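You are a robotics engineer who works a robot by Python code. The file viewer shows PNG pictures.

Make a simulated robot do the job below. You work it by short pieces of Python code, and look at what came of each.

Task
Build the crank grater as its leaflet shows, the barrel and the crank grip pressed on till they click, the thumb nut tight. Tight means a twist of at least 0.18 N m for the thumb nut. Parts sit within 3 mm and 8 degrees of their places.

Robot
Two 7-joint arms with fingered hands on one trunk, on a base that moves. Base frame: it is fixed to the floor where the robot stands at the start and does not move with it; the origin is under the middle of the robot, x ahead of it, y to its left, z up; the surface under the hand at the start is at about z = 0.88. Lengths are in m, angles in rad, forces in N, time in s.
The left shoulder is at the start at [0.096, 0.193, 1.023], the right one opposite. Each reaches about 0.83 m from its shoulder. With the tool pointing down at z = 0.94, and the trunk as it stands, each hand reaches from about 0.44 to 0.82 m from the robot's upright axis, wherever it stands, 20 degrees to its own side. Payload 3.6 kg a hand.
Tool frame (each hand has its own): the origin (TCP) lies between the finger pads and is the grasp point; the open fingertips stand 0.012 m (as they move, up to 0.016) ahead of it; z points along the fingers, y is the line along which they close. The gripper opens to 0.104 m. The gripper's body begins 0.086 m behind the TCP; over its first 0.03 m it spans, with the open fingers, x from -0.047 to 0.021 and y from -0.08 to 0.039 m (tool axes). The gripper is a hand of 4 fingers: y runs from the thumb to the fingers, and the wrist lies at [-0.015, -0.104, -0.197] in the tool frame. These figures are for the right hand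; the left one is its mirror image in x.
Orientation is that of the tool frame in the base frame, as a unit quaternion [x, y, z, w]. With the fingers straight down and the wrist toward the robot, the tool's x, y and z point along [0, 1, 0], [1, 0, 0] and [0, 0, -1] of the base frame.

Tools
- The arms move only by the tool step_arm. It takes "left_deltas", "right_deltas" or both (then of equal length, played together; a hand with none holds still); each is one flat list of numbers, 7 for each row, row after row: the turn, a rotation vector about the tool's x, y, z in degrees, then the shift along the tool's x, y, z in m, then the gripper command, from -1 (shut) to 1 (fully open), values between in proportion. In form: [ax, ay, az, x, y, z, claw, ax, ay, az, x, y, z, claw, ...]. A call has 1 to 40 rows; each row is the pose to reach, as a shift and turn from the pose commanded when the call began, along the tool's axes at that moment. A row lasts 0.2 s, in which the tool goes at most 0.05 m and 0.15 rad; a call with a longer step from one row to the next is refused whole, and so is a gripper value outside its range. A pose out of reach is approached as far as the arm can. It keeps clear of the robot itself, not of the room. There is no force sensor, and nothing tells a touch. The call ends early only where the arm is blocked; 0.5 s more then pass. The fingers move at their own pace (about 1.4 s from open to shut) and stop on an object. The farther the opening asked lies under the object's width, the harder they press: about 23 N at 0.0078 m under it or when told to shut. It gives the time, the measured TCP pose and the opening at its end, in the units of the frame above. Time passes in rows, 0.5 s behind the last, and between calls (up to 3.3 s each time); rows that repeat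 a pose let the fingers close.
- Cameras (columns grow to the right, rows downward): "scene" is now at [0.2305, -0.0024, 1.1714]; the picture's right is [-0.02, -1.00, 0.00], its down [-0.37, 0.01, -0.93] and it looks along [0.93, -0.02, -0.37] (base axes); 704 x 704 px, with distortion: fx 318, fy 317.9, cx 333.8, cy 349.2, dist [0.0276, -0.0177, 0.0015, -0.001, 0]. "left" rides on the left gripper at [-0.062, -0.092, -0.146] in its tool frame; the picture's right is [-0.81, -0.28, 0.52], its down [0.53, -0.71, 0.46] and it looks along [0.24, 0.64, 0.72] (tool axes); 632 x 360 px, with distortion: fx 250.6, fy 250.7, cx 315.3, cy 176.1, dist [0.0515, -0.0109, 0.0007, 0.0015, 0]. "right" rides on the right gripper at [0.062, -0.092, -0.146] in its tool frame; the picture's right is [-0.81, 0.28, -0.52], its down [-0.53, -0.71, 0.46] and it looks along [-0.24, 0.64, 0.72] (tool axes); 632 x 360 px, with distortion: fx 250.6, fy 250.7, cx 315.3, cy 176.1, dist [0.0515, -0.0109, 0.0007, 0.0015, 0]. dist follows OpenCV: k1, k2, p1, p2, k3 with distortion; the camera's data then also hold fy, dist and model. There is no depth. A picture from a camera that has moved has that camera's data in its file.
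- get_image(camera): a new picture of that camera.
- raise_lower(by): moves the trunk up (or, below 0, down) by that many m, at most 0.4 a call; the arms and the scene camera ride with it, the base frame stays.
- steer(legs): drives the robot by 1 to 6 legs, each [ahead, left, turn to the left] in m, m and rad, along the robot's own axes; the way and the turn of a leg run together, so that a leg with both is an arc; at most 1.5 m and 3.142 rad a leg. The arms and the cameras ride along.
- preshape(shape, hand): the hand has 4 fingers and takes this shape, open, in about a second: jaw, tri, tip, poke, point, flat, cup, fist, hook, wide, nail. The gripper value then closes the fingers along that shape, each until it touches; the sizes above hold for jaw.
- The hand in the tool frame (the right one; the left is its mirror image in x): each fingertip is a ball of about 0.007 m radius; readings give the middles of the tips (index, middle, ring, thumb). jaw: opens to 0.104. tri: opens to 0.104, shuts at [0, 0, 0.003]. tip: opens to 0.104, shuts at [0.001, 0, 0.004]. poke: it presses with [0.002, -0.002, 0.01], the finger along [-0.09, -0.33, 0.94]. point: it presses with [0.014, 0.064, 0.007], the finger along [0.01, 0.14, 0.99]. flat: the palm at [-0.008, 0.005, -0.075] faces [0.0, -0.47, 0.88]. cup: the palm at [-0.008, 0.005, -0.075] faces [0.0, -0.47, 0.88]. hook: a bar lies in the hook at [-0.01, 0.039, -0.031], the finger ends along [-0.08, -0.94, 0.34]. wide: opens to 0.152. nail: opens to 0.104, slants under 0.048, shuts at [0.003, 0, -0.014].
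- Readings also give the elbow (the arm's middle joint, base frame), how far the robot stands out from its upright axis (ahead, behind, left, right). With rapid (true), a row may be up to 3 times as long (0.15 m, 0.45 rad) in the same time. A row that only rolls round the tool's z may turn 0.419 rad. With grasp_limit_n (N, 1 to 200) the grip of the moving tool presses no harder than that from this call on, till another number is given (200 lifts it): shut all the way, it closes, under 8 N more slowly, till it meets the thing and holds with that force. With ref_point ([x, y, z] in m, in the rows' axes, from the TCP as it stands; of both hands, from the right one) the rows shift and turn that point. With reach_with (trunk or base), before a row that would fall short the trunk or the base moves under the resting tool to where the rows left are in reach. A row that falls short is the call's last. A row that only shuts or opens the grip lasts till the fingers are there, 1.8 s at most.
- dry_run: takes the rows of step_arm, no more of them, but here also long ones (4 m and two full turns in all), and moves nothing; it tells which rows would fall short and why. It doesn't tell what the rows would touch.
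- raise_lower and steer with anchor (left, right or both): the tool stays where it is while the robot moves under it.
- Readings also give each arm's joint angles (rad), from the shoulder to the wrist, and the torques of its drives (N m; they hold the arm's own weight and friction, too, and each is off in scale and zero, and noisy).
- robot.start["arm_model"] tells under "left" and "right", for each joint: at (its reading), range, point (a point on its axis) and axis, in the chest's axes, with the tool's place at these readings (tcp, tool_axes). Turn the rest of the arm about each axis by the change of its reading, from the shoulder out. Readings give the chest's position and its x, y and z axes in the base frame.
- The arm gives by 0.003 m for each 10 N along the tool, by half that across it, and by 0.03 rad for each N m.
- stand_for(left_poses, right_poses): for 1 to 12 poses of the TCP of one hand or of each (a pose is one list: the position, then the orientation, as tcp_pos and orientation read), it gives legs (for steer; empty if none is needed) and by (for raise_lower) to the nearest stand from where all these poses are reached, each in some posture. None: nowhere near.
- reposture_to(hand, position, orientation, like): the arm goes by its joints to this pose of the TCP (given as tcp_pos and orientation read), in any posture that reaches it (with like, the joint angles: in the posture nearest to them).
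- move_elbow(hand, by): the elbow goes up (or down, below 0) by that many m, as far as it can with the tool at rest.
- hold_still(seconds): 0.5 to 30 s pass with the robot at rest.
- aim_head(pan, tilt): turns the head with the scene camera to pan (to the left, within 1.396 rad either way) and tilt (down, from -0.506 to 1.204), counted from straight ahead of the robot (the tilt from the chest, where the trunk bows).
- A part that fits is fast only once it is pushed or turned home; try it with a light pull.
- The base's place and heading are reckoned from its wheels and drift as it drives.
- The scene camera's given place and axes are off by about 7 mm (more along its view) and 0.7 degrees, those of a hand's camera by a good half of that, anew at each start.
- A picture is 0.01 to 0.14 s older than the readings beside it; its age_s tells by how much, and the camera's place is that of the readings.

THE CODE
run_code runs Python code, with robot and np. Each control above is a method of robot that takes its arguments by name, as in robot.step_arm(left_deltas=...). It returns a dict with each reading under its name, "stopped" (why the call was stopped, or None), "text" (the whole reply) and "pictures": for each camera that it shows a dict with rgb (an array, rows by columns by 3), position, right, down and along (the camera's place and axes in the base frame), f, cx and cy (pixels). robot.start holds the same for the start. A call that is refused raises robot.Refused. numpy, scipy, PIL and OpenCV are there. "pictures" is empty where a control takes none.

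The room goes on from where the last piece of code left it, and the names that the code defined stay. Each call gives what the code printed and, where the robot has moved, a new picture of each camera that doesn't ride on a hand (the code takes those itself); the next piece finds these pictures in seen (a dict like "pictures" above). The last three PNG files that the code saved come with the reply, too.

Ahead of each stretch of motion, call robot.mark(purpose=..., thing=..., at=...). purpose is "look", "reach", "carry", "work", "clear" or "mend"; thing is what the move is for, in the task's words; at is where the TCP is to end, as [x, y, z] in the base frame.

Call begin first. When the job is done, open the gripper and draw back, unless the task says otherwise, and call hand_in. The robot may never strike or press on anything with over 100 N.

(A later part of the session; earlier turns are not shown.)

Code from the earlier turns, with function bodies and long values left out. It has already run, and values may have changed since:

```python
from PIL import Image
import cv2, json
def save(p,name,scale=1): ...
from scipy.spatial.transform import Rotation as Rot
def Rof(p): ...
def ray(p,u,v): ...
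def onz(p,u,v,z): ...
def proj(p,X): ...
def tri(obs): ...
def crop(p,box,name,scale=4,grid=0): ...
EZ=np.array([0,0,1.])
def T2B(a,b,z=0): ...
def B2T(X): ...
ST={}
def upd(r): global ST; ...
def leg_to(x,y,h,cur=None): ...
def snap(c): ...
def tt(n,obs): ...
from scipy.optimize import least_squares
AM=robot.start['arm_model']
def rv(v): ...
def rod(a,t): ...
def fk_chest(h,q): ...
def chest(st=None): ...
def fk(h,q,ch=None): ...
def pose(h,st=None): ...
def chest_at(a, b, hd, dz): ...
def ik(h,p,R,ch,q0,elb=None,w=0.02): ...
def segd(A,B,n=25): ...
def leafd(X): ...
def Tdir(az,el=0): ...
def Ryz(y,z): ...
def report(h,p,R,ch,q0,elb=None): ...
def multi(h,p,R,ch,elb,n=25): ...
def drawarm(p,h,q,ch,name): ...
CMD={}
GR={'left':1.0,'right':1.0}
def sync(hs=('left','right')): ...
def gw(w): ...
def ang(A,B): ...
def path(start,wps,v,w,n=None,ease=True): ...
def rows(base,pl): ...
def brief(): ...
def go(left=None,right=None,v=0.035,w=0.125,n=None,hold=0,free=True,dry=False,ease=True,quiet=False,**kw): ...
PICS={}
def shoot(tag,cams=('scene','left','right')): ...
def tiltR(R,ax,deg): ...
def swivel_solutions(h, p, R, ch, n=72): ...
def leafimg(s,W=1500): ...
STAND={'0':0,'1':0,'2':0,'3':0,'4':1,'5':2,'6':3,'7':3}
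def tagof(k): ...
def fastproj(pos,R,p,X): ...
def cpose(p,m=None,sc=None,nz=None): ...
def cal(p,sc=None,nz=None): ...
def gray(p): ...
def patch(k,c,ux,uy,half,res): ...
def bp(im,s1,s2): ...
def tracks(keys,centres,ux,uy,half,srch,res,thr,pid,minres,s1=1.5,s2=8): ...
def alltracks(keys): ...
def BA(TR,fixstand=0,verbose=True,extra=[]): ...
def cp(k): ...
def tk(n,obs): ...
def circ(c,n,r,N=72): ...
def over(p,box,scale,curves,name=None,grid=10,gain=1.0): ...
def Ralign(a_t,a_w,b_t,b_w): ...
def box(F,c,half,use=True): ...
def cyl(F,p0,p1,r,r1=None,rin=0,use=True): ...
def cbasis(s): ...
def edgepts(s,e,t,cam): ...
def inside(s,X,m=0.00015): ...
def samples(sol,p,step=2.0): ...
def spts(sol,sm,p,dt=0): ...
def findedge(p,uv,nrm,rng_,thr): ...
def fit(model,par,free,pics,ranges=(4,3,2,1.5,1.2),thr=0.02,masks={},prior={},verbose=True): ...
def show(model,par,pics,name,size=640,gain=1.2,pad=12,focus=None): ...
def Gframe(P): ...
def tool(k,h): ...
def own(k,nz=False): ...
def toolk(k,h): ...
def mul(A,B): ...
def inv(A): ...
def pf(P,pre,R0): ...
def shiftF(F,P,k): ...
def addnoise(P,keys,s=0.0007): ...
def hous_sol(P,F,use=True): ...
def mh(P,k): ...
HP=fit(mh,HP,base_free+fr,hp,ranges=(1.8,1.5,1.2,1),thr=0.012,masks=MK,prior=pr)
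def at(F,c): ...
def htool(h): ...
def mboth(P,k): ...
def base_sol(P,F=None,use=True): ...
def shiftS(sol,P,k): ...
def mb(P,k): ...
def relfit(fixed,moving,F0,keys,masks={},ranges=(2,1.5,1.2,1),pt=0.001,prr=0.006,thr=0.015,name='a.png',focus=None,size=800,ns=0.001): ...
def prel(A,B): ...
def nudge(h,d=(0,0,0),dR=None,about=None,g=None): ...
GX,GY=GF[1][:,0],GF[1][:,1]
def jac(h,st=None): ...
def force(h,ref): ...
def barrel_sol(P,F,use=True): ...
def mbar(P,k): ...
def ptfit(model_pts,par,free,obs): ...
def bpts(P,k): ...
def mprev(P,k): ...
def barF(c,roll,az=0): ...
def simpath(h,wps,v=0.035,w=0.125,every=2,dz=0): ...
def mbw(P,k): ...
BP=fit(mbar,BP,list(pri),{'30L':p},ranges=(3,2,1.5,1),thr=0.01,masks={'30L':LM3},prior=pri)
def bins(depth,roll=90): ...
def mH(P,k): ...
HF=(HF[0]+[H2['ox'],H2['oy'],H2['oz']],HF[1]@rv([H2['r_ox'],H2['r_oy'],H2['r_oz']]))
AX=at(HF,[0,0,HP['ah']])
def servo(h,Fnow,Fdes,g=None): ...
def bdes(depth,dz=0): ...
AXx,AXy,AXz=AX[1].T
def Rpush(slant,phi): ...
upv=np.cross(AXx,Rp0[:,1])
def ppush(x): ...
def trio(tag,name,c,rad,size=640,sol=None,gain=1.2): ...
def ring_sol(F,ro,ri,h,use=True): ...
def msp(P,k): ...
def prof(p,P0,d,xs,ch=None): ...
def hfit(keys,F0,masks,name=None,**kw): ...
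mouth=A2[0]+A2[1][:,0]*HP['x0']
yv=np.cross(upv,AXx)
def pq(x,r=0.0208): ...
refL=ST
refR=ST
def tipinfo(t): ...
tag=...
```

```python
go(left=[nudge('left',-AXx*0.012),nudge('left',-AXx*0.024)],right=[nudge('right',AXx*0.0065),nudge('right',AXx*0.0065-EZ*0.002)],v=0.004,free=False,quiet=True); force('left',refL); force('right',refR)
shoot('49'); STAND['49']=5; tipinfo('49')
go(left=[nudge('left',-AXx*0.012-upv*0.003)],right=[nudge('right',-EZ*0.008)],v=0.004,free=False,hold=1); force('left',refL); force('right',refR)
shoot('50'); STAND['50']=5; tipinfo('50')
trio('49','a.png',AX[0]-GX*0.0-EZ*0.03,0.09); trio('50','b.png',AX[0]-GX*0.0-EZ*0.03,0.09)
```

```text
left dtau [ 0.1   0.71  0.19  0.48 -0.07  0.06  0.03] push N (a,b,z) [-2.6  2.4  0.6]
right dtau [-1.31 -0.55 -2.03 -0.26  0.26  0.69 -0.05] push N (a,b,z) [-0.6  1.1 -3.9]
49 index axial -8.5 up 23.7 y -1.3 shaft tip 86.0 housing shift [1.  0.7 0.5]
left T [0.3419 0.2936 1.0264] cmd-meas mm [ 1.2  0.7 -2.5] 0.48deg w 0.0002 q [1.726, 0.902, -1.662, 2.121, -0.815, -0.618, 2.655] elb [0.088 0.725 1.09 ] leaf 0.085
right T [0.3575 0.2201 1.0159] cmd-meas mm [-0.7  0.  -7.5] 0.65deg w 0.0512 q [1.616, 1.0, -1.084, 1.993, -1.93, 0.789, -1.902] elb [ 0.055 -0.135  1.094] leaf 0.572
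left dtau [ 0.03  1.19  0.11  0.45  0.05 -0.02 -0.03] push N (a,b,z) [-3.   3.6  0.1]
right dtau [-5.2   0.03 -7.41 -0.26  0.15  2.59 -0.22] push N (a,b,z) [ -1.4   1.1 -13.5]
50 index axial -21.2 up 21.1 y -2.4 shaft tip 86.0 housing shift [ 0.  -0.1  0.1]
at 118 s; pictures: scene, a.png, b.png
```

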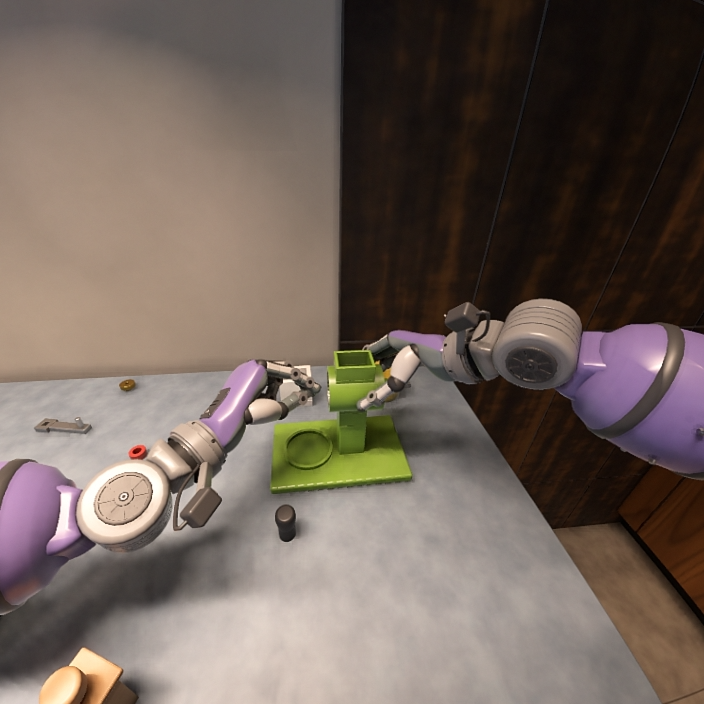

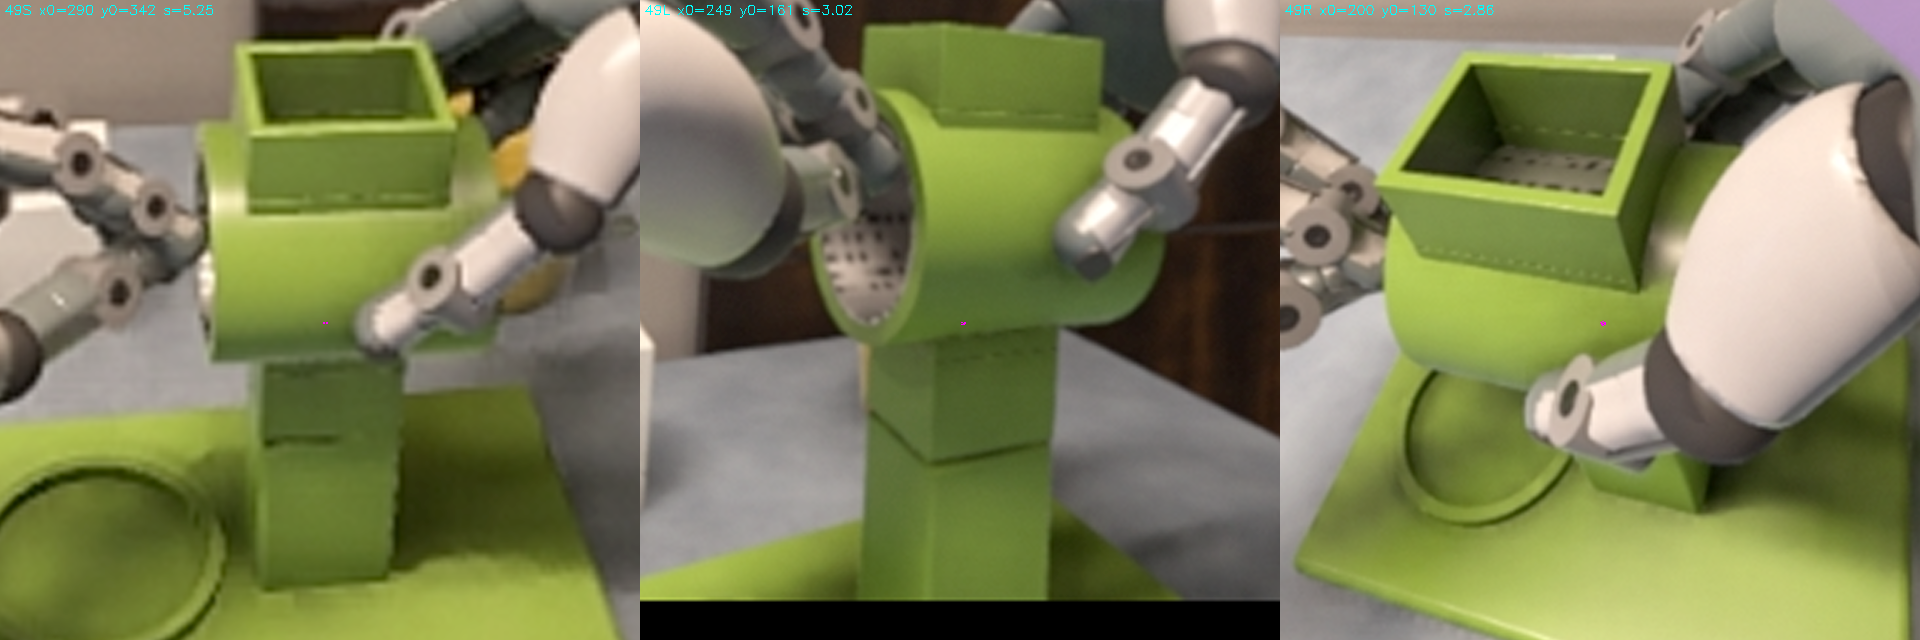

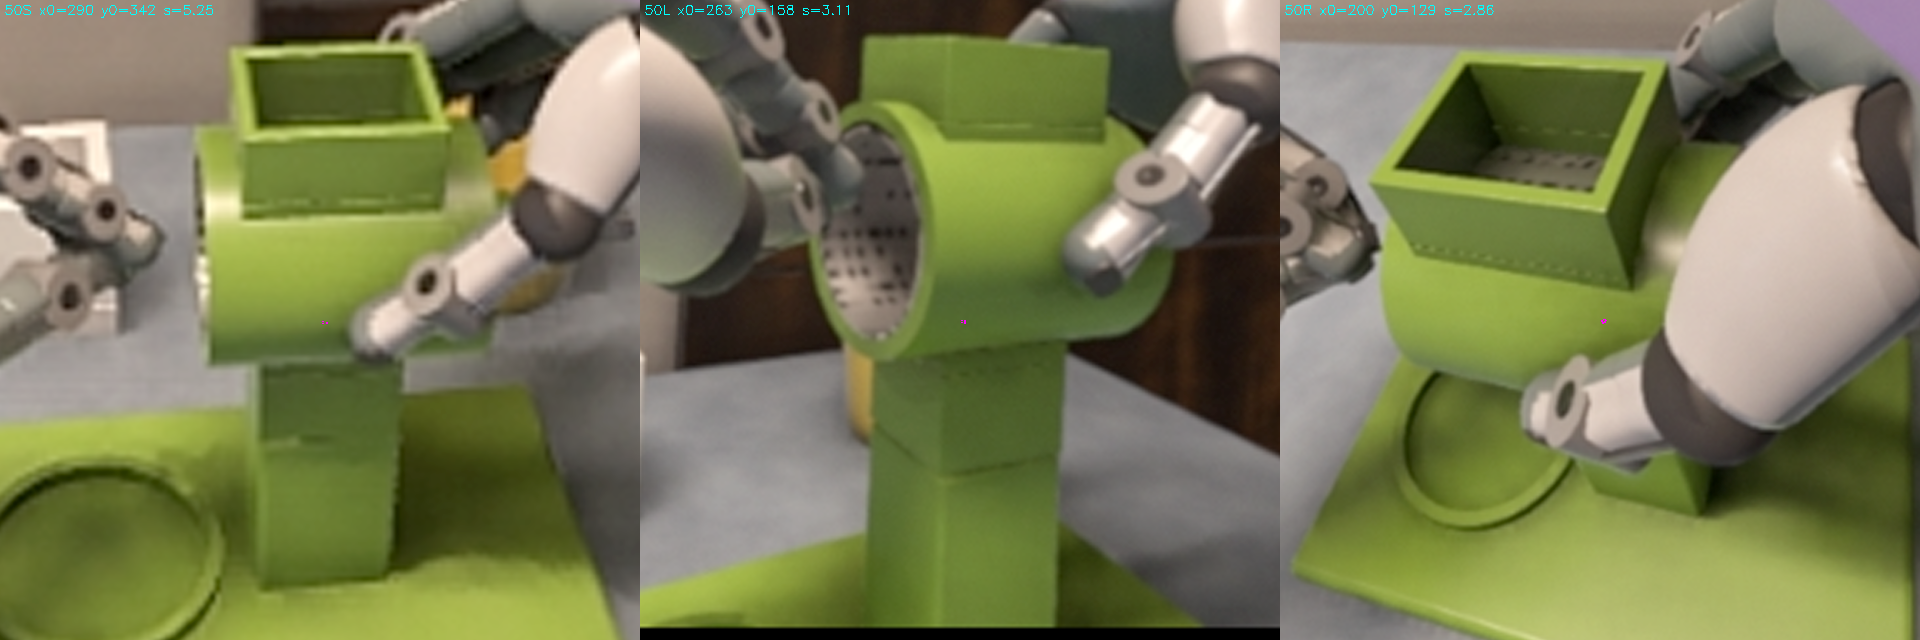

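```python
go(right=[nudge('right',-EZ*0.005)],v=0.003,free=False,quiet=True); force('right',refR)
robot.mark(purpose='clear',thing='housing',at=(AX[0]+AXx*0.12).tolist())
go(right=[nudge('right',EZ*0.012)],v=0.006,free=False,quiet=True)
go(right=[nudge('right',g=gw(0.09))],free=False,quiet=True,hold=1)
Rco=Ryz(AXy*np.cos(.35)+AXz*np.sin(.35),-AXx)
p_,R_=CMD['right']
wps=[(p_-R_[:,2]*0.055+AXx*0.015,R_,gw(0.09)),(AX[0]+AXx*0.11+EZ*0.025,Rot.from_matrix([R_,Rco]).mean([.3,.7]).as_matrix(),gw(0.07)),(AX[0]+AXx*0.12,Rco,gw(0.06))]
simpath('right',wps,every=3); go(right=wps,dry=True)
go(right=wps)
shoot('51'); STAND['51']=5
trio('51','a.png',AX[0]+GX*0.05,0.05); save(PICS['51R'],'right.png',2)
```

```text
right dtau [ -6.99   0.72 -10.28  -1.28  -0.03   3.87  -0.39] push N (a,b,z) [ -1.3  -0.  -19.4]
0 [0.356 0.206 1.025] [ 1.63  1.03 -1.07  1.99 -1.85  0.81 -1.95] 0.000 0.000 elb [ 0.049 -0.143  1.101] wr [0.253 0.056 1.154] leaf 0.588 0.456
3 [0.357 0.154 1.051] [ 1.53  1.18 -0.96  1.92 -1.47  0.63 -2.31] 0.000 0.000 elb [ 0.007 -0.167  1.106] wr [ 0.25  -0.016  1.149] leaf 0.660 0.503
6 [0.357 0.129 1.043] [ 1.01  1.08 -0.5   1.78 -0.9   0.57 -3.  ] 0.000 0.000 elb [-0.021 -0.156  1.038] wr [ 0.252 -0.066  1.069] leaf 0.710 0.528
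9 [0.357 0.113 1.019] [ 0.91  0.11  0.52  1.58 -1.57  1.47 -3.  ] 0.003 0.026 elb [0.028 0.064 0.892] wr [ 0.26  -0.084  0.982] leaf 0.587 0.546
10 [0.357 0.112 1.015] [ 0.92  0.08  0.55  1.56 -1.57  1.49 -3.  ] 0.005 0.047 elb [0.029 0.071 0.892] wr [ 0.259 -0.084  0.974] leaf 0.579 0.548
11 right hand would fall short: row 10, 11 (row 10: joint 7 at its end (1 is at the shoulder); short by 0.003 m and 0.035 rad; another posture of the arm reaches the last pose; with reach_with the robot looks for a place from which the rows are in reach)
right fingertips at the last pose, as now bent (base frame): [[0.935, -0.266, 1.039], [0.941, -0.264, 1.023], [0.947, -0.267, 1.007], [0.841, -0.287, 0.998]]
STOPPED: stopped in row 10 (right hand): the arm was blocked; the commanded pose is now the measured one
time: 125.2
left_tcp_pos: [0.838, -0.106, 1.0255]
left_orientation: [0.657, 0.526, -0.004, 0.54]
left_grip_width: 0.0002
left_shape: tri
left_fingertips: [[-0.0081, 0.0031, 0.0028], [0.0111, 0.0026, 0.0028], [0.0248, -0.0037, -0.066], [0.0003, 0.0018, 0.0017]]
left_joint angles: [1.723, 0.904, -1.658, 2.119, -0.819, -0.613, 2.656]
left_joint torques: [11.5, 1.15, 7.54, 3.05, -0.45, -0.61, -0.05]
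left_elbow: [0.4984, 0.2645, 1.0881]
right_tcp_pos: [0.888, -0.297, 1.0346]
right_orientation: [0.391, 0.649, 0.491, -0.431]
right_grip_width: 0.04
right_shape: jaw
right_fingertips: [[0.0066, 0.0263, 
left T [0.3429 0.2922 1.0255] cmd-meas mm [ 0.1  2.2 -1.6] 0.44deg w 0.0002 q [1.723, 0.904, -1.658, 2.119, -0.819, -0.613, 2.656] elb [0.088 0.723 1.09 ] leaf 0.086
right T [0.3525 0.0949 1.0346] cmd-meas mm [0. 0. 0.] 0.00deg w 0.04 q [0.796, 0.527, 0.178, 1.63, -1.251, 1.1, -3.014] elb [-0.015 -0.05   0.919] leaf 0.707
at 126 s; pictures: scene, a.png, right.png
```

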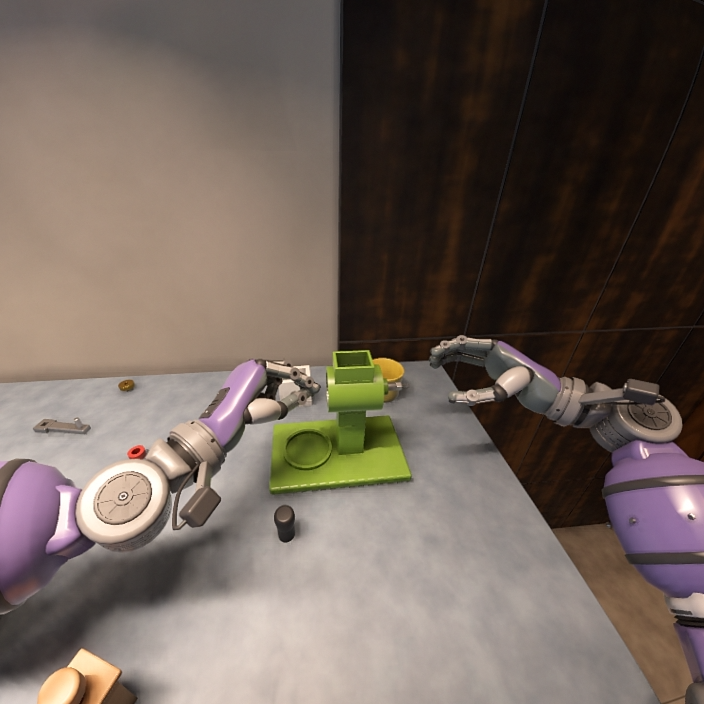

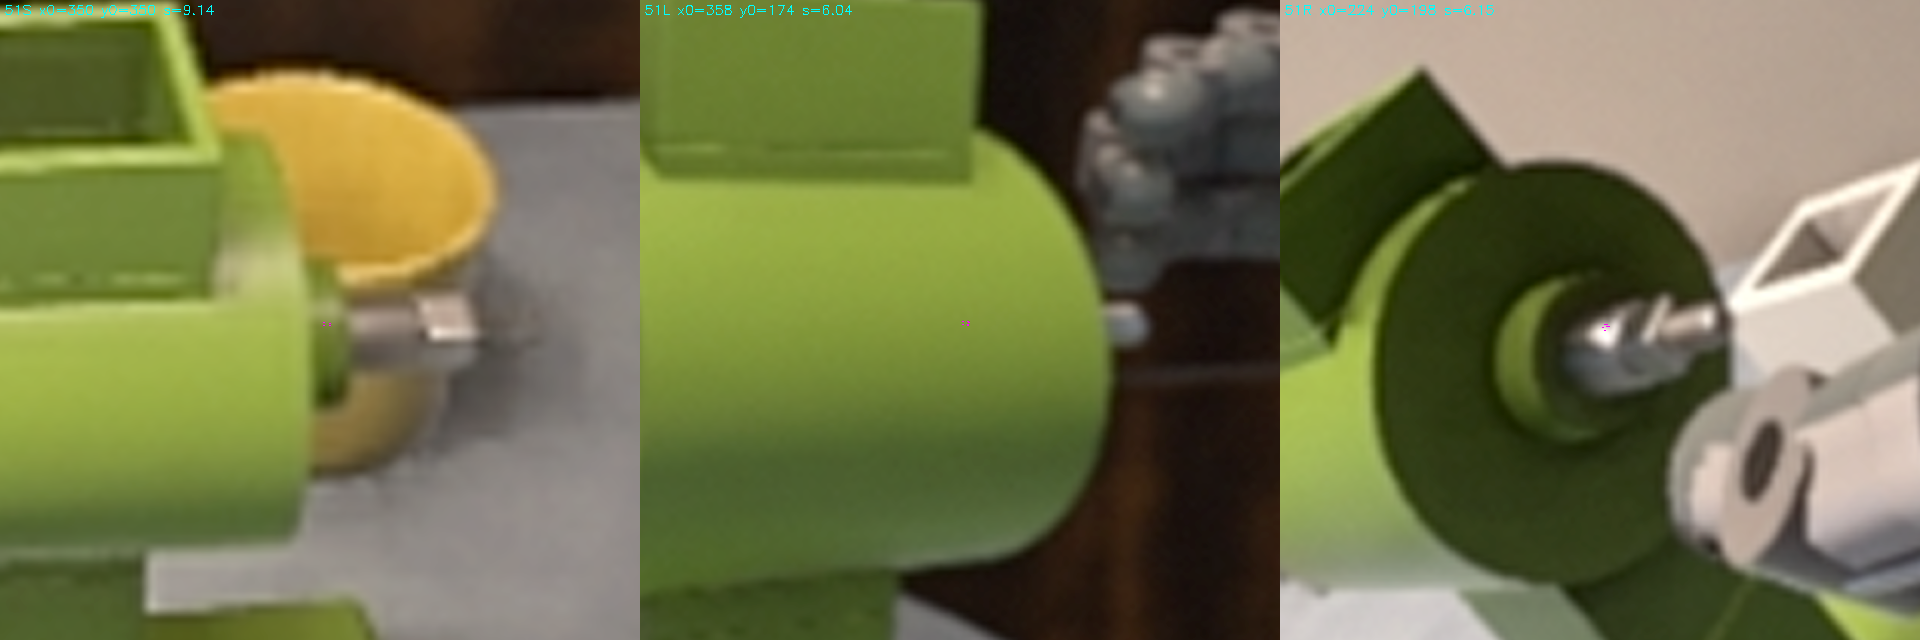

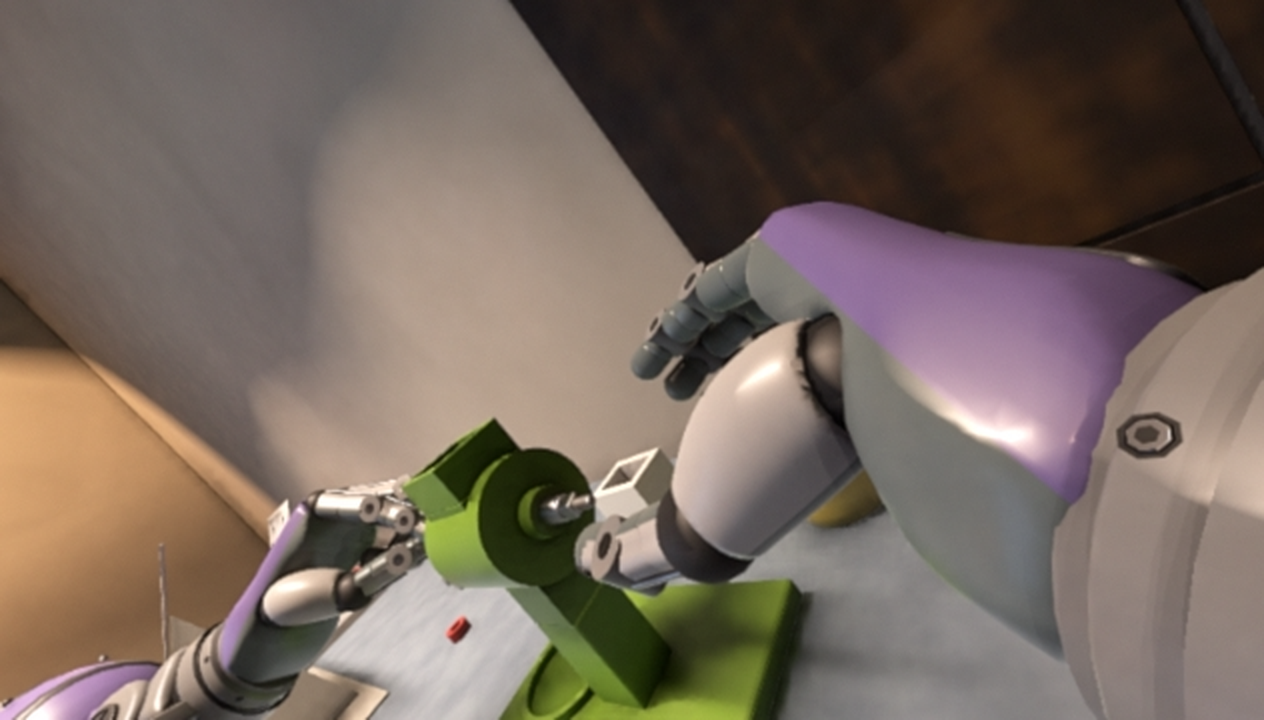

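```python
def Rcoax(phi):
    f=np.radians(phi); return Ryz(AXy*np.cos(f)+AXz*np.sin(f),-AXx)
def scan(h,p,R,ch,sws=(50,70,90,110,130),branches=(0,1)):
    o=swivel_solutions(h,p,R,ch); out=[]
    if not o: return out
    lo,hi=np.array(AM[h]['range']).T
    for sw in sws:
        e=o[2](sw); q=np.array([1.5,.8,-1.0,1.7,-1.5,1.,-2.2]) if h=='right' else np.array([1.5,.8,-1.0,1.7,1,-1.,1.])
        def f(x):
            pts=fk(h,np.r_[x,0,0,0],ch)[2]; return np.r_[(pts[5]-o[1])*10,pts[3]-e]
        s=least_squares(f,q[:4],bounds=(lo[:4],hi[:4]))
        if np.linalg.norm(s.fun[:3])>0.03: continue
        for br in branches:
            got=None
            for q5 in(-2,0,2):
                def g(x): return Rot.from_matrix(fk(h,np.r_[s.x,x],ch)[1].T@R).as_rotvec()
                t=least_squares(g,[q5,1 if br==0 else -1,0],bounds=([-9,0 if br==0 else -3,-9],[9,3 if br==0 else 0,9]))
                if t.cost<1e-8: got=(t.x+np.pi)%(2*np.pi)-np.pi; break
            if got is not None:
                qq=np.r_[s.x,got]; out.append((sw,br,qq,bool((qq>=lo).all() and (qq<=hi).all()),fk(h,qq,ch)[2]))
    return out
pc=AX[0]+AXx*0.075
for phi in(30,0,-20,-40,-60,-90,-120,-150):
    print(phi,' | '.join('%d:%d %s%s z%.2f'%(sw,br,np.round(q[4:],1),'' if ok else 'X',pts[3][2]) for sw,br,q,ok,pts in scan('right',pc,Rcoax(phi),chest(),sws=(60,90,120))))
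```

```text
30 60:0 [-0.2  0.8  2.4] z0.97 | 60:1 [ 2.9 -0.8 -0.8]X z0.97 | 90:0 [0.5 0.8 1.8] z1.05 | 90:1 [-2.6 -0.8 -1.3] z1.05 | 120:0 [1.1 1.1 1.5] z1.13 | 120:1 [-2.1 -1.1 -1.6] z1.13
0 60:0 [-0.8  0.6 -2.9] z0.98 | 60:1 [ 2.3 -0.6  0.2] z0.98 | 90:0 [0.2 0.4 2.6] z1.08 | 90:1 [-2.9 -0.4 -0.6]X z1.08 | 120:0 [1.1 0.7 2. ] z1.17 | 120:1 [-2.1 -0.7 -1.2] z1.17
-20 60:0 [-1.2  0.7 -2.2] z0.99 | 60:1 [ 2.  -0.7  0.9] z0.99 | 90:0 [-0.3  0.4 -2.8] z1.10 | 90:1 [ 2.8 -0.4  0.3] z1.10 | 120:0 [0.9 0.5 2.5] z1.20 | 120:1 [-2.3 -0.5 -0.7] z1.20
-40 60:0 [-1.3  0.9 -1.8] z1.01 | 60:1 [ 1.8 -0.9  1.3] z1.01 | 90:0 [-0.7  0.5 -2.1] z1.11 | 90:1 [ 2.4 -0.5  1. ] z1.11 | 120:0 [ 0.4  0.5 -3. ] z1.22 | 120:1 [-2.8 -0.5  0.1] z1.22
-60 60:0 [-1.3  1.1 -1.5] z1.03 | 60:1 [ 1.9 -1.1  1.7] z1.03 | 90:0 [-0.8  0.8 -1.7] z1.13 | 90:1 [ 2.3 -0.8  1.4] z1.13 | 120:0 [-0.   0.6 -2.3] z1.23 | 120:1 [ 3.1 -0.6  0.8]X z1.23
-90 60:0 [-1.2  1.5 -1.1] z1.05 | 60:1 [ 2.  -1.5  2. ] z1.05 | 90:0 [-0.7  1.2 -1.4] z1.14 | 90:1 [ 2.4 -1.2  1.8] z1.14 | 120:0 [-0.2  1.  -1.7] z1.23 | 120:1 [ 3.  -1.   1.4]X z1.23
-120 60:0 [-1.   1.8 -0.9] z1.07 | 60:1 [ 2.1 -1.8  2.3] z1.07 | 90:0 [-0.6  1.6 -1.1] z1.14 | 90:1 [ 2.5 -1.6  2.1] z1.14 | 120:0 [-0.1  1.5 -1.3] z1.20 | 120:1 [ 3.  -1.5  1.8]X z1.20
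-150 60:0 [-0.9  2.1 -0.6]X z1.09 | 60:1 [ 2.3 -2.1  2.6]X z1.09 | 90:0 [-0.5  2.  -0.7]X z1.12 | 90:1 [ 2.7 -2.   2.4]X z1.12 | 120:0 [-0.   2.  -0.9] z1.15 | 120:1 [ 3.1 -2.   2.2]X z1.15
at 126 s; pictures: none, as the robot has not moved
```

```python
brief()
```

```text
left T [0.3429 0.2922 1.0255] cmd-meas mm [ 0.1  2.2 -1.6] 0.44deg w 0.0002 q [1.723, 0.904, -1.658, 2.119, -0.819, -0.613, 2.656] elb [0.088 0.723 1.09 ] leaf 0.086
right T [0.3525 0.0949 1.0346] cmd-meas mm [0. 0. 0.] 0.00deg w 0.04 q [0.796, 0.527, 0.178, 1.63, -1.251, 1.1, -3.014] elb [-0.015 -0.05   0.919] leaf 0.707
at 126 s; pictures: none, as the robot has not moved
```

```python
print(list(PICS.keys())); print(STAND)
for k in ['51S','51L','51R']:
    p=PICS[k]; Image.fromarray(cv2.resize(p['rgb'],None,fx=1.6,fy=1.6,interpolation=cv2.INTER_CUBIC)).save(k+'.png')
print(ST['text'])
```

```text
['0S', '1S', '2S', '3S', '4S', '0L', '2L', '4L', '0R', '2R', '4R', '5S', '5L', '5R', '6S', '6L', '6R', '7S', '7L', '7R', '8R', '9R', '10R', '10S', '11S', '11L', '11R', '12S', '12L', '12R', '13L', '13S', '14L', '15L', '16S', '16L', '16R', '17S', '17L', '17R', '18S', '18L', '18R', '19S', '19L', '19R', '20S', '20L', '20R', '21S', '21L', '21R', '22S', '22L', '22R', '23S', '23L', '23R', '24S', '24L', '24R', '25S', '25L', '25R', '26S', '26L', '26R', '27S', '27L', '27R', '28S', '28L', '28R', '29S', '29L', '29R', '30S', '30L', '30R', '31S', '31L', '31R', '32S', '32L', '32R', '33S', '33L', '33R', '34S', '34L', '34R', '35S', '35L', '35R', '36S', '36L', '36R', '37S', '37L', '37R', '38S', '38L', '38R', '39S', '39L', '39R', '40S', '40L', '40R', '41S', '41L', '41R', '42S', '42L', '42R', '43S', '43L', '43R', '44S', '44L', '44R', '45S', '45L', '45R', '46S', '46L', '46R', '47S', '47L', '47R', '48S', '48L', '48R', '49S',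 '49L', '49R', '50S', '50L', '50R', '51S', '51L', '51R']
{'0': 0, '1': 0, '2': 0, '3': 0, '4': 1, '5': 2, '6': 3, '7': 3, '8': 3, '9': 3, '10': 3, '11': 4, '12': 4, '13': 4, '14': 4, '15': 4, '16': 4, '17': 5, '18': 5, '19': 5, '20': 5, '21': 5, '22': 5, '23': 5, '24': 5, '25': 5, '26': 5, '27': 5, '28': 5, '29': 5, '30': 5, '31': 5, '32': 5, '33': 5, '34': 5, '35': 5, '36': 5, '37': 5, '38': 5, '39': 5, '40': 5, '41': 5, '42': 5, '43': 5, '44': 5, '45': 5, '46': 5, '47': 5, '48': 5, '49': 5, '50': 5, '51': 5}
time: 125.2
left_tcp_pos: [0.838, -0.106, 1.0255]
left_orientation: [0.657, 0.526, -0.004, 0.54]
left_grip_width: 0.0002
left_shape: tri
left_fingertips: [[-0.0081, 0.0031, 0.0028], [0.0111, 0.0026, 0.0028], [0.0248, -0.0037, -0.066], [0.0003, 0.0018, 0.0017]]
left_joint angles: [1.723, 0.904, -1.658, 2.119, -0.819, -0.613, 2.656]
left_joint torques: [11.5, 1.15, 7.54, 3.05, -0.45, -0.61, -0.05]
left_elbow: [0.4984, 0.2645, 1.0881]
right_tcp_pos: [0.888, -0.297, 1.0346]
right_orientation: [0.391, 0.649, 0.491, -0.431]
right_grip_width: 0.04
right_shape: jaw
right_fingertips: [[0.0066, 0.0263, 0.0034], [-0.0111, 0.0316, 0.0027], [-0.0272, 0.0384, -0.0002], [0.0021, -0.0183, 0.0]]
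right_joint angles: [0.796, 0.527, 0.178, 1.63, -1.251, 1.1, -3.014]
right_joint torques: [7.78, 6.77, 6.03, 3.9, 0.74, -0.58, 0.02]
right_elbow: [0.5605, -0.514, 0.9171]
right hand out of reach, approached as far as the arm can: row 10 (row 10: joint 7 at its end (1 is at the shoulder); short by 0.004 m and 0.035 rad)
right joints allow a turn about the tool's z of: [2.618, 0.0]
trunk travel left (down, up): [-0.398, 0.138]
robot x, y, heading: [0.3153, -0.2046, 0.199]
stands out: [0.614, 0.26, 0.484, 0.469]
chest position: [0.367, -0.1919, 1.1748]
chest axes: [[0.8626, 0.1733, -0.4753], [-0.197, 0.9804, 0.0001], [0.466, 0.0935, 0.8798]]
head pan, tilt: [-0.098, 0.552]
stopped in row 10 (right hand): the arm was blocked; the commanded pose is now the measured one
at 126 s; pictures: 51S.png, 51L.png, 51R.png
```

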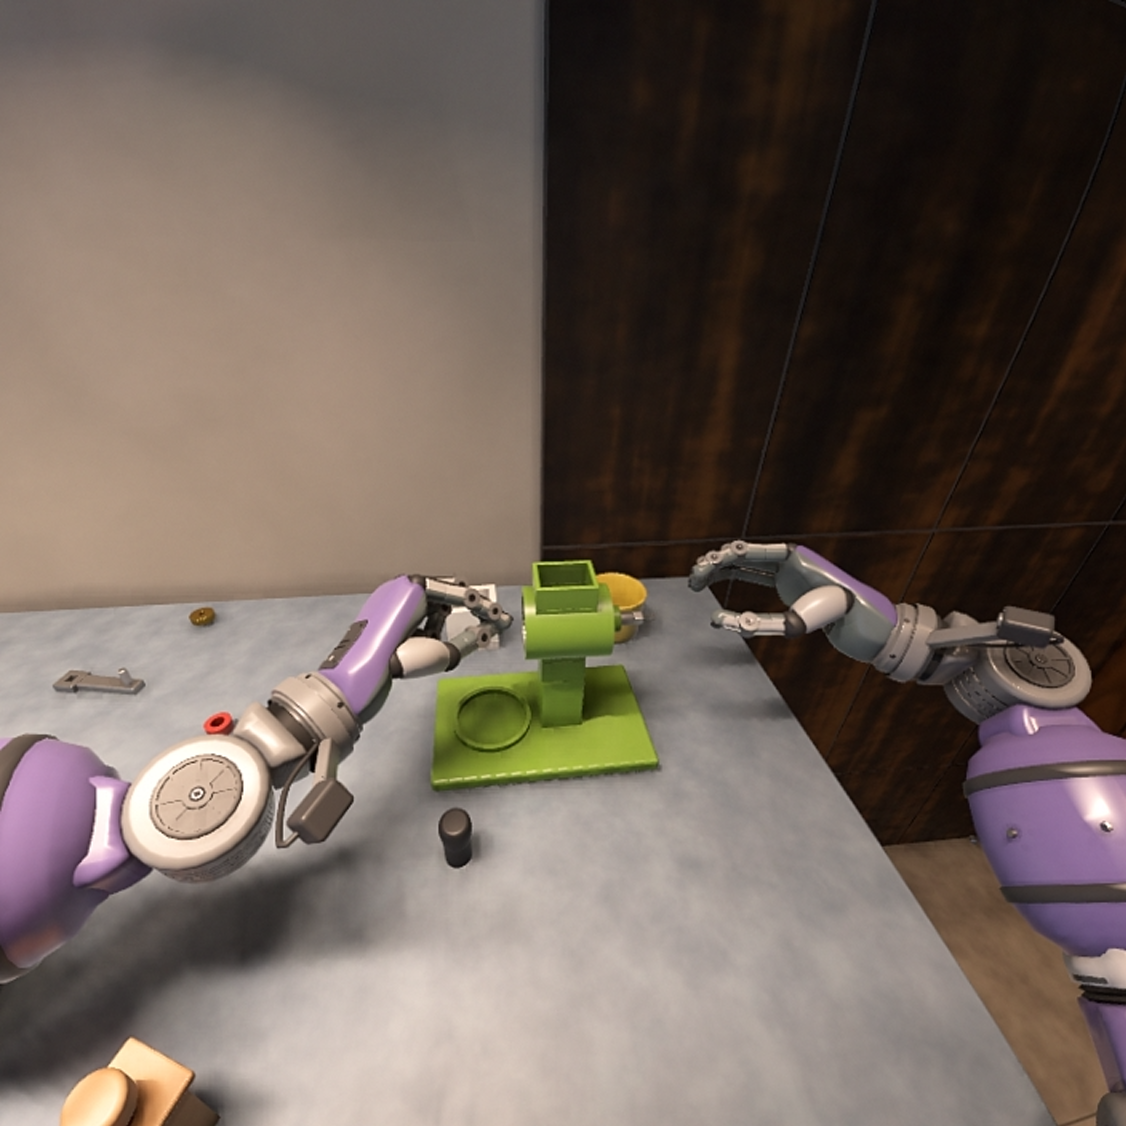

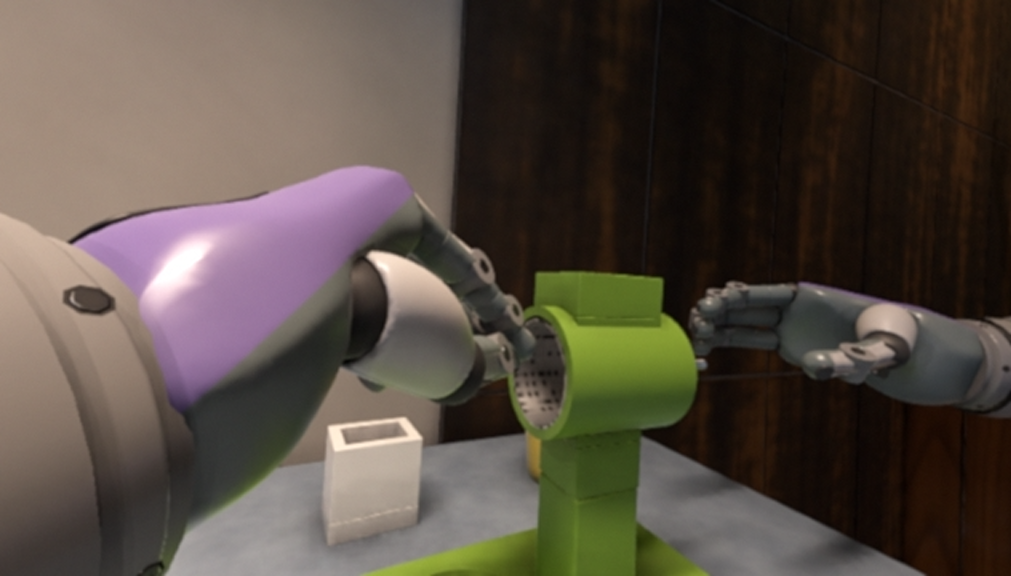

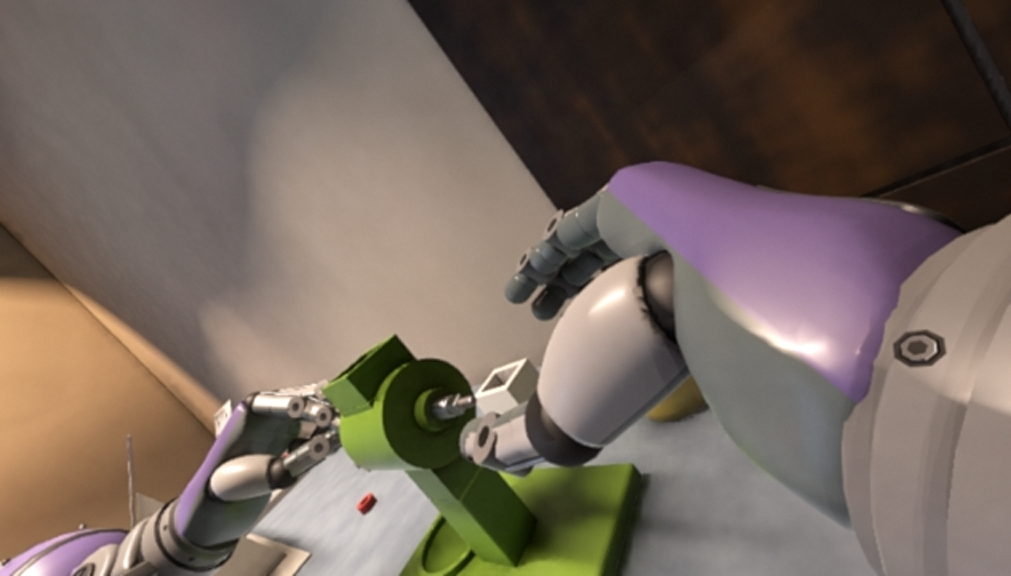

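```python
for k in ['17S','30S','40S','45S','48S','49S','50S','51S']: print(k,PICS[k]['st']['robot x, y, heading'],PICS[k]['st']['chest position'])
print('AX',B2T(AX[0]),np.round(AX[1],3)); print(BP); print(HP)
def axp(x,y=0,z=0): return AX[0]+AXx*x+AXy*y+AXz*z
GR['right']=gw(0.04)
wp=[(axp(0.125),Rcoax(-45),gw(0.045))]
simpath('right',wp)
go(right=wp,dry=True)
trio('51','a.png',axp(0.068),0.03)
```

```text
17S [0.3136, -0.1997, 0.199] [0.3672, -0.1901, 1.1747]
30S [0.3136, -0.1997, 0.199] [0.3666, -0.1914, 1.1775]
40S [0.3136, -0.1997, 0.199] [0.3671, -0.1913, 1.1729]
45S [0.3136, -0.1996, 0.199] [0.3663, -0.1916, 1.1754]
48S [0.3137, -0.1997, 0.199] [0.3681, -0.1907, 1.1742]
49S [0.3136, -0.1997, 0.199] [0.3672, -0.1911, 1.1745]
50S [0.3136, -0.1997, 0.199] [0.3661, -0.1898, 1.174]
51S [0.3153, -0.2046, 0.199] [0.367, -0.1919, 1.1748]
AX [0.3568 0.2318 1.0164] [[ 0.211  0.978  0.005]
 [-0.978  0.211 -0.007]
 [-0.008 -0.003  1.   ]]
{'bx': np.float64(-0.047826622047465656), 'by': np.float64(0.0006573180270310508), 'bz': np.float64(0.014593614695801192), 'r_bx': np.float64(0.5527799873413185), 'r_by': np.float64(0.026100162117322877), 'r_bz': np.float64(-0.022410872149981248), 'dL': 0.0705, 'dr': 0.0258, 'sr': np.float64(0.005897872067645962), 's1': np.float64(0.02861006769792003), 's2': np.float64(0.037161929272290485), 'sq': np.float64(0.007993260609633982), 's3': np.float64(0.049002077750473376), 'tr': np.float64(0.0028178333982383343), 'ta': np.float64(0.5505360811207715), 'tb': np.float64(0.9469981438671005), 'tz': np.float64(0.9499671754380805), 'r_t': np.float64(0.010710349576753998)}
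{'hx': np.float64(-0.007307269082761636), 'hy': np.float64(-0.0004999305165239841), 'hz': np.float64(0.09849990709944074), 'r_hx': np.float64(0.015165048070459377), 'r_hy': np.float64(0.008704074478857465), 'r_hz': np.float64(-0.02545685131881981), 'fx': np.float64(0.0393576795441793), 'fy': np.float64(0.03378713014674146), 'x0': np.float64(-0.03492996162172398), 'x1': np.float64(0.03953434175390693), 'x2': np.float64(0.05033581853292003), 'ah': np.float64(0.05751207449072074), 'R': np.float64(0.03229541612906223), 'Ri': np.float64(0.027018355454703043), 'kx0': np.float64(9.220164076070867e-05), 'kx': np.float64(0.051676711018039806), 'ky': np.float64(0.04215317426112526), 'kh': np.float64(0.1072322757452552), 'bR': np.float64(0.011885575038901188), 'ta': np.float64(0.4262971765688574), 'tb': np.float64(0.9541706985259233), 'r_t': np.float64(-0.42938623296495515), 'n_17Sx': np.float64(-0.000775237326401153), 'n_17Sy': np.float64(0.0002595962695981483), 'n_17Sz': np.float64(-8.809590726419886e-05), 'n_16Sx': np.float64(0.000374182247485652), 'n_16Sy': np.float64(-0.0001981552082284935), 'n_16Sz': np.float64(-0.0007183469391858551), 'n_10Sx': np.float64(0.0005174553760847963), 'n_10Sy': np.float64(0.0013065928365679682), 'n_10Sz': np.float64(-0.000523608463607061), 'n_7Rx': np.float64(-0.0001678154704890659), 'n_7Ry': np.float64(-0.0002245669608947882), 'n_7Rz': np.float64(0.000584391376096915), 'n_8Rx': np.float64(-0.00029664106120303325), 'n_8Ry': np.float64(0.00037386265598607447), 'n_8Rz': np.float64(-0.00021523138552653062), 'n_6Rx': np.float64(-0.00024277216630794394), 'n_6Ry': np.float64(-0.00017953769338302007), 'n_6Rz': np.float64(-3.995478854976093e-05), 'n_5Rx': np.float64(0.0002332138329317832), 'n_5Ry': np.float64(-4.532214632456251e-05), 'n_5Rz': np.float64(3.105054178539833e-05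), 'n_4Rx': np.float64(0.0003830595236626565), 'n_4Ry': np.float64(-5.306279985552454e-05), 'n_4Rz': np.float64(3.824276427227492e-05), 'n_4Lx': np.float64(8.980965107716173e-05), 'n_4Ly': np.float64(0.00012968291049113875), 'n_4Lz': np.float64(-2.488247097406635e-05)}
0 [0.353 0.096 1.034] [ 0.79  0.55  0.17  1.64 -1.27  1.09 -2.94] 0.000 0.000 elb [-0.017 -0.055  0.921] wr [ 0.25  -0.103  1.022] leaf 0.713 0.561
2 [0.354 0.098 1.03 ] [ 0.79  0.62  0.11  1.68 -1.33  1.06 -2.65] 0.000 0.000 elb [-0.021 -0.073  0.933] wr [ 0.249 -0.099  1.035] leaf 0.730 0.559
4 [0.355 0.101 1.026] [ 0.81  0.69  0.04  1.69 -1.37  1.08 -2.38] 0.000 0.000 elb [-0.02  -0.088  0.947] wr [ 0.251 -0.096  1.048] leaf 0.737 0.558
6 [0.356 0.103 1.022] [ 0.85  0.75 -0.03  1.69 -1.4   1.12 -2.13] 0.000 0.000 elb [-0.014 -0.1    0.961] wr [ 0.257 -0.094  1.061] leaf 0.737 0.556
8 [0.357 0.105 1.018] [ 0.92  0.79 -0.1   1.66 -1.4   1.19 -1.91] 0.000 0.000 elb [-0.005 -0.108  0.974] wr [ 0.267 -0.092  1.072] leaf 0.736 0.554
10 [0.357 0.107 1.015] [ 0.96  0.8  -0.14  1.64 -1.39  1.24 -1.79] 0.000 0.000 elb [ 0.002 -0.11   0.981] wr [ 0.274 -0.091  1.077] leaf 0.735 0.553
11 every row is in reach
right fingertips at the last pose, as now bent (base frame): [[0.918, -0.272, 0.993], [0.907, -0.274, 0.98], [0.897, -0.281, 0.969], [0.863, -0.286, 1.042]]
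at 126 s; pictures: scene, a.png
```

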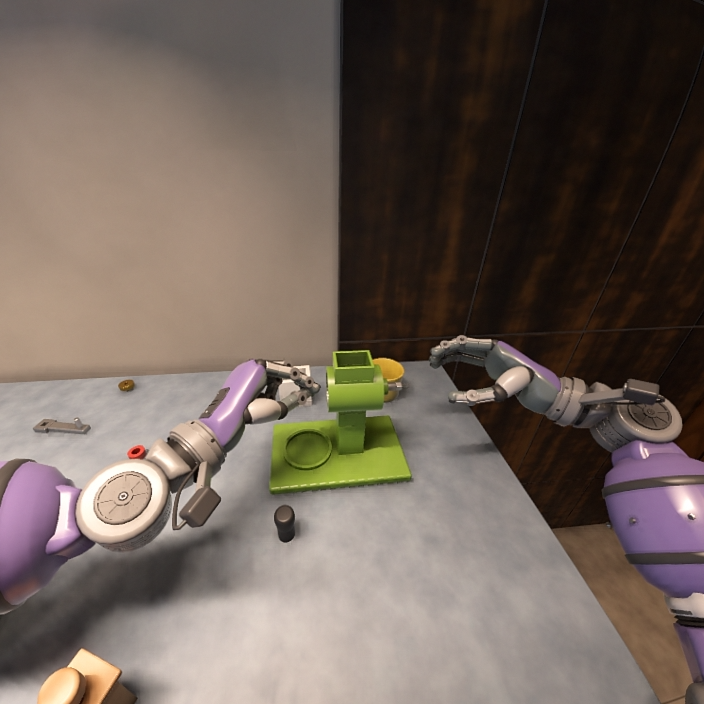

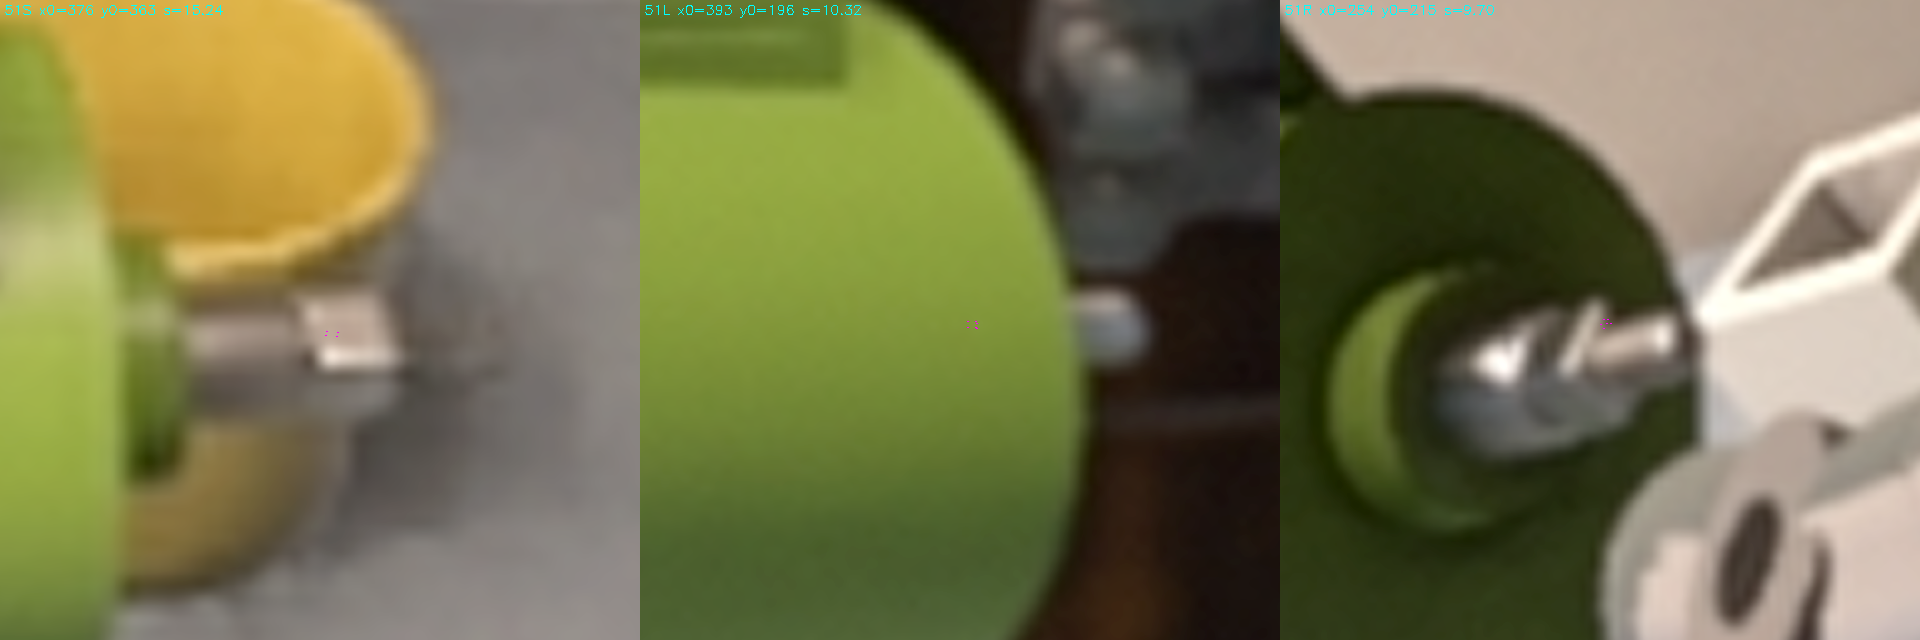

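```python
def gate(left=None,right=None,**kw):
    W_={h:x for h,x in(('left',left),('right',right)) if x}
    v=kw.get('v',0.035); w=kw.get('w',0.125); free=kw.get('free',True)
    base={h:(pose(h) if free else CMD[h]) for h in W_}
    pl={h:path((*base[h],GR[h]),W_[h],v,w,kw.get('n'),kw.get('ease',True)) for h in W_}
    N=max(len(x) for x in pl.values())
    pl={h:path((*base[h],GR[h]),W_[h],v,w,N,kw.get('ease',True)) for h in W_}
    idx=np.unique(np.round(np.linspace(0,N-1,min(N,40))).astype(int))
    r=robot.dry_run(**{h+'_deltas':rows(CMD[h],[pl[h][i] for i in idx]) for h in pl})
    ok='every row is in reach' in r['text'] and 'short' not in r['text']
    if not ok: print('GATE FAIL',N,r['text'])
    return ok
def sgo(left=None,right=None,**kw):
    if gate(left,right,**kw): return go(left,right,**kw)
    raise RuntimeError('gate')
robot.mark(purpose='mend',thing='right arm posture',at=[float(x) for x in axp(0.125)])
sgo(right=[(axp(0.125),Rcoax(-45),gw(0.06))])
print(ST['robot x, y, heading'],ST['chest position'],ST['right_elbow'])
shoot('52'); STAND['52']=5
trio('52','a.png',axp(0.068),0.03)
```

```text
left T [0.3429 0.292  1.0255] cmd-meas mm [ 0.2  2.4 -1.6] 0.44deg w 0.0002 q [1.724, 0.904, -1.658, 2.119, -0.819, -0.614, 2.656] elb [0.088 0.723 1.09 ] leaf 0.086
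right T [0.3563 0.1077 1.015 ] cmd-meas mm [ 1.1 -1.   0.4] 0.41deg w 0.059 q [0.96, 0.817, -0.164, 1.639, -1.372, 1.22, -1.799] elb [ 0.001 -0.113  0.984] leaf 0.734
[0.3152, -0.2047, 0.197] [0.367, -0.192, 1.1748] [0.5877, -0.5717, 0.9824]
at 128 s; pictures: scene, a.png
```

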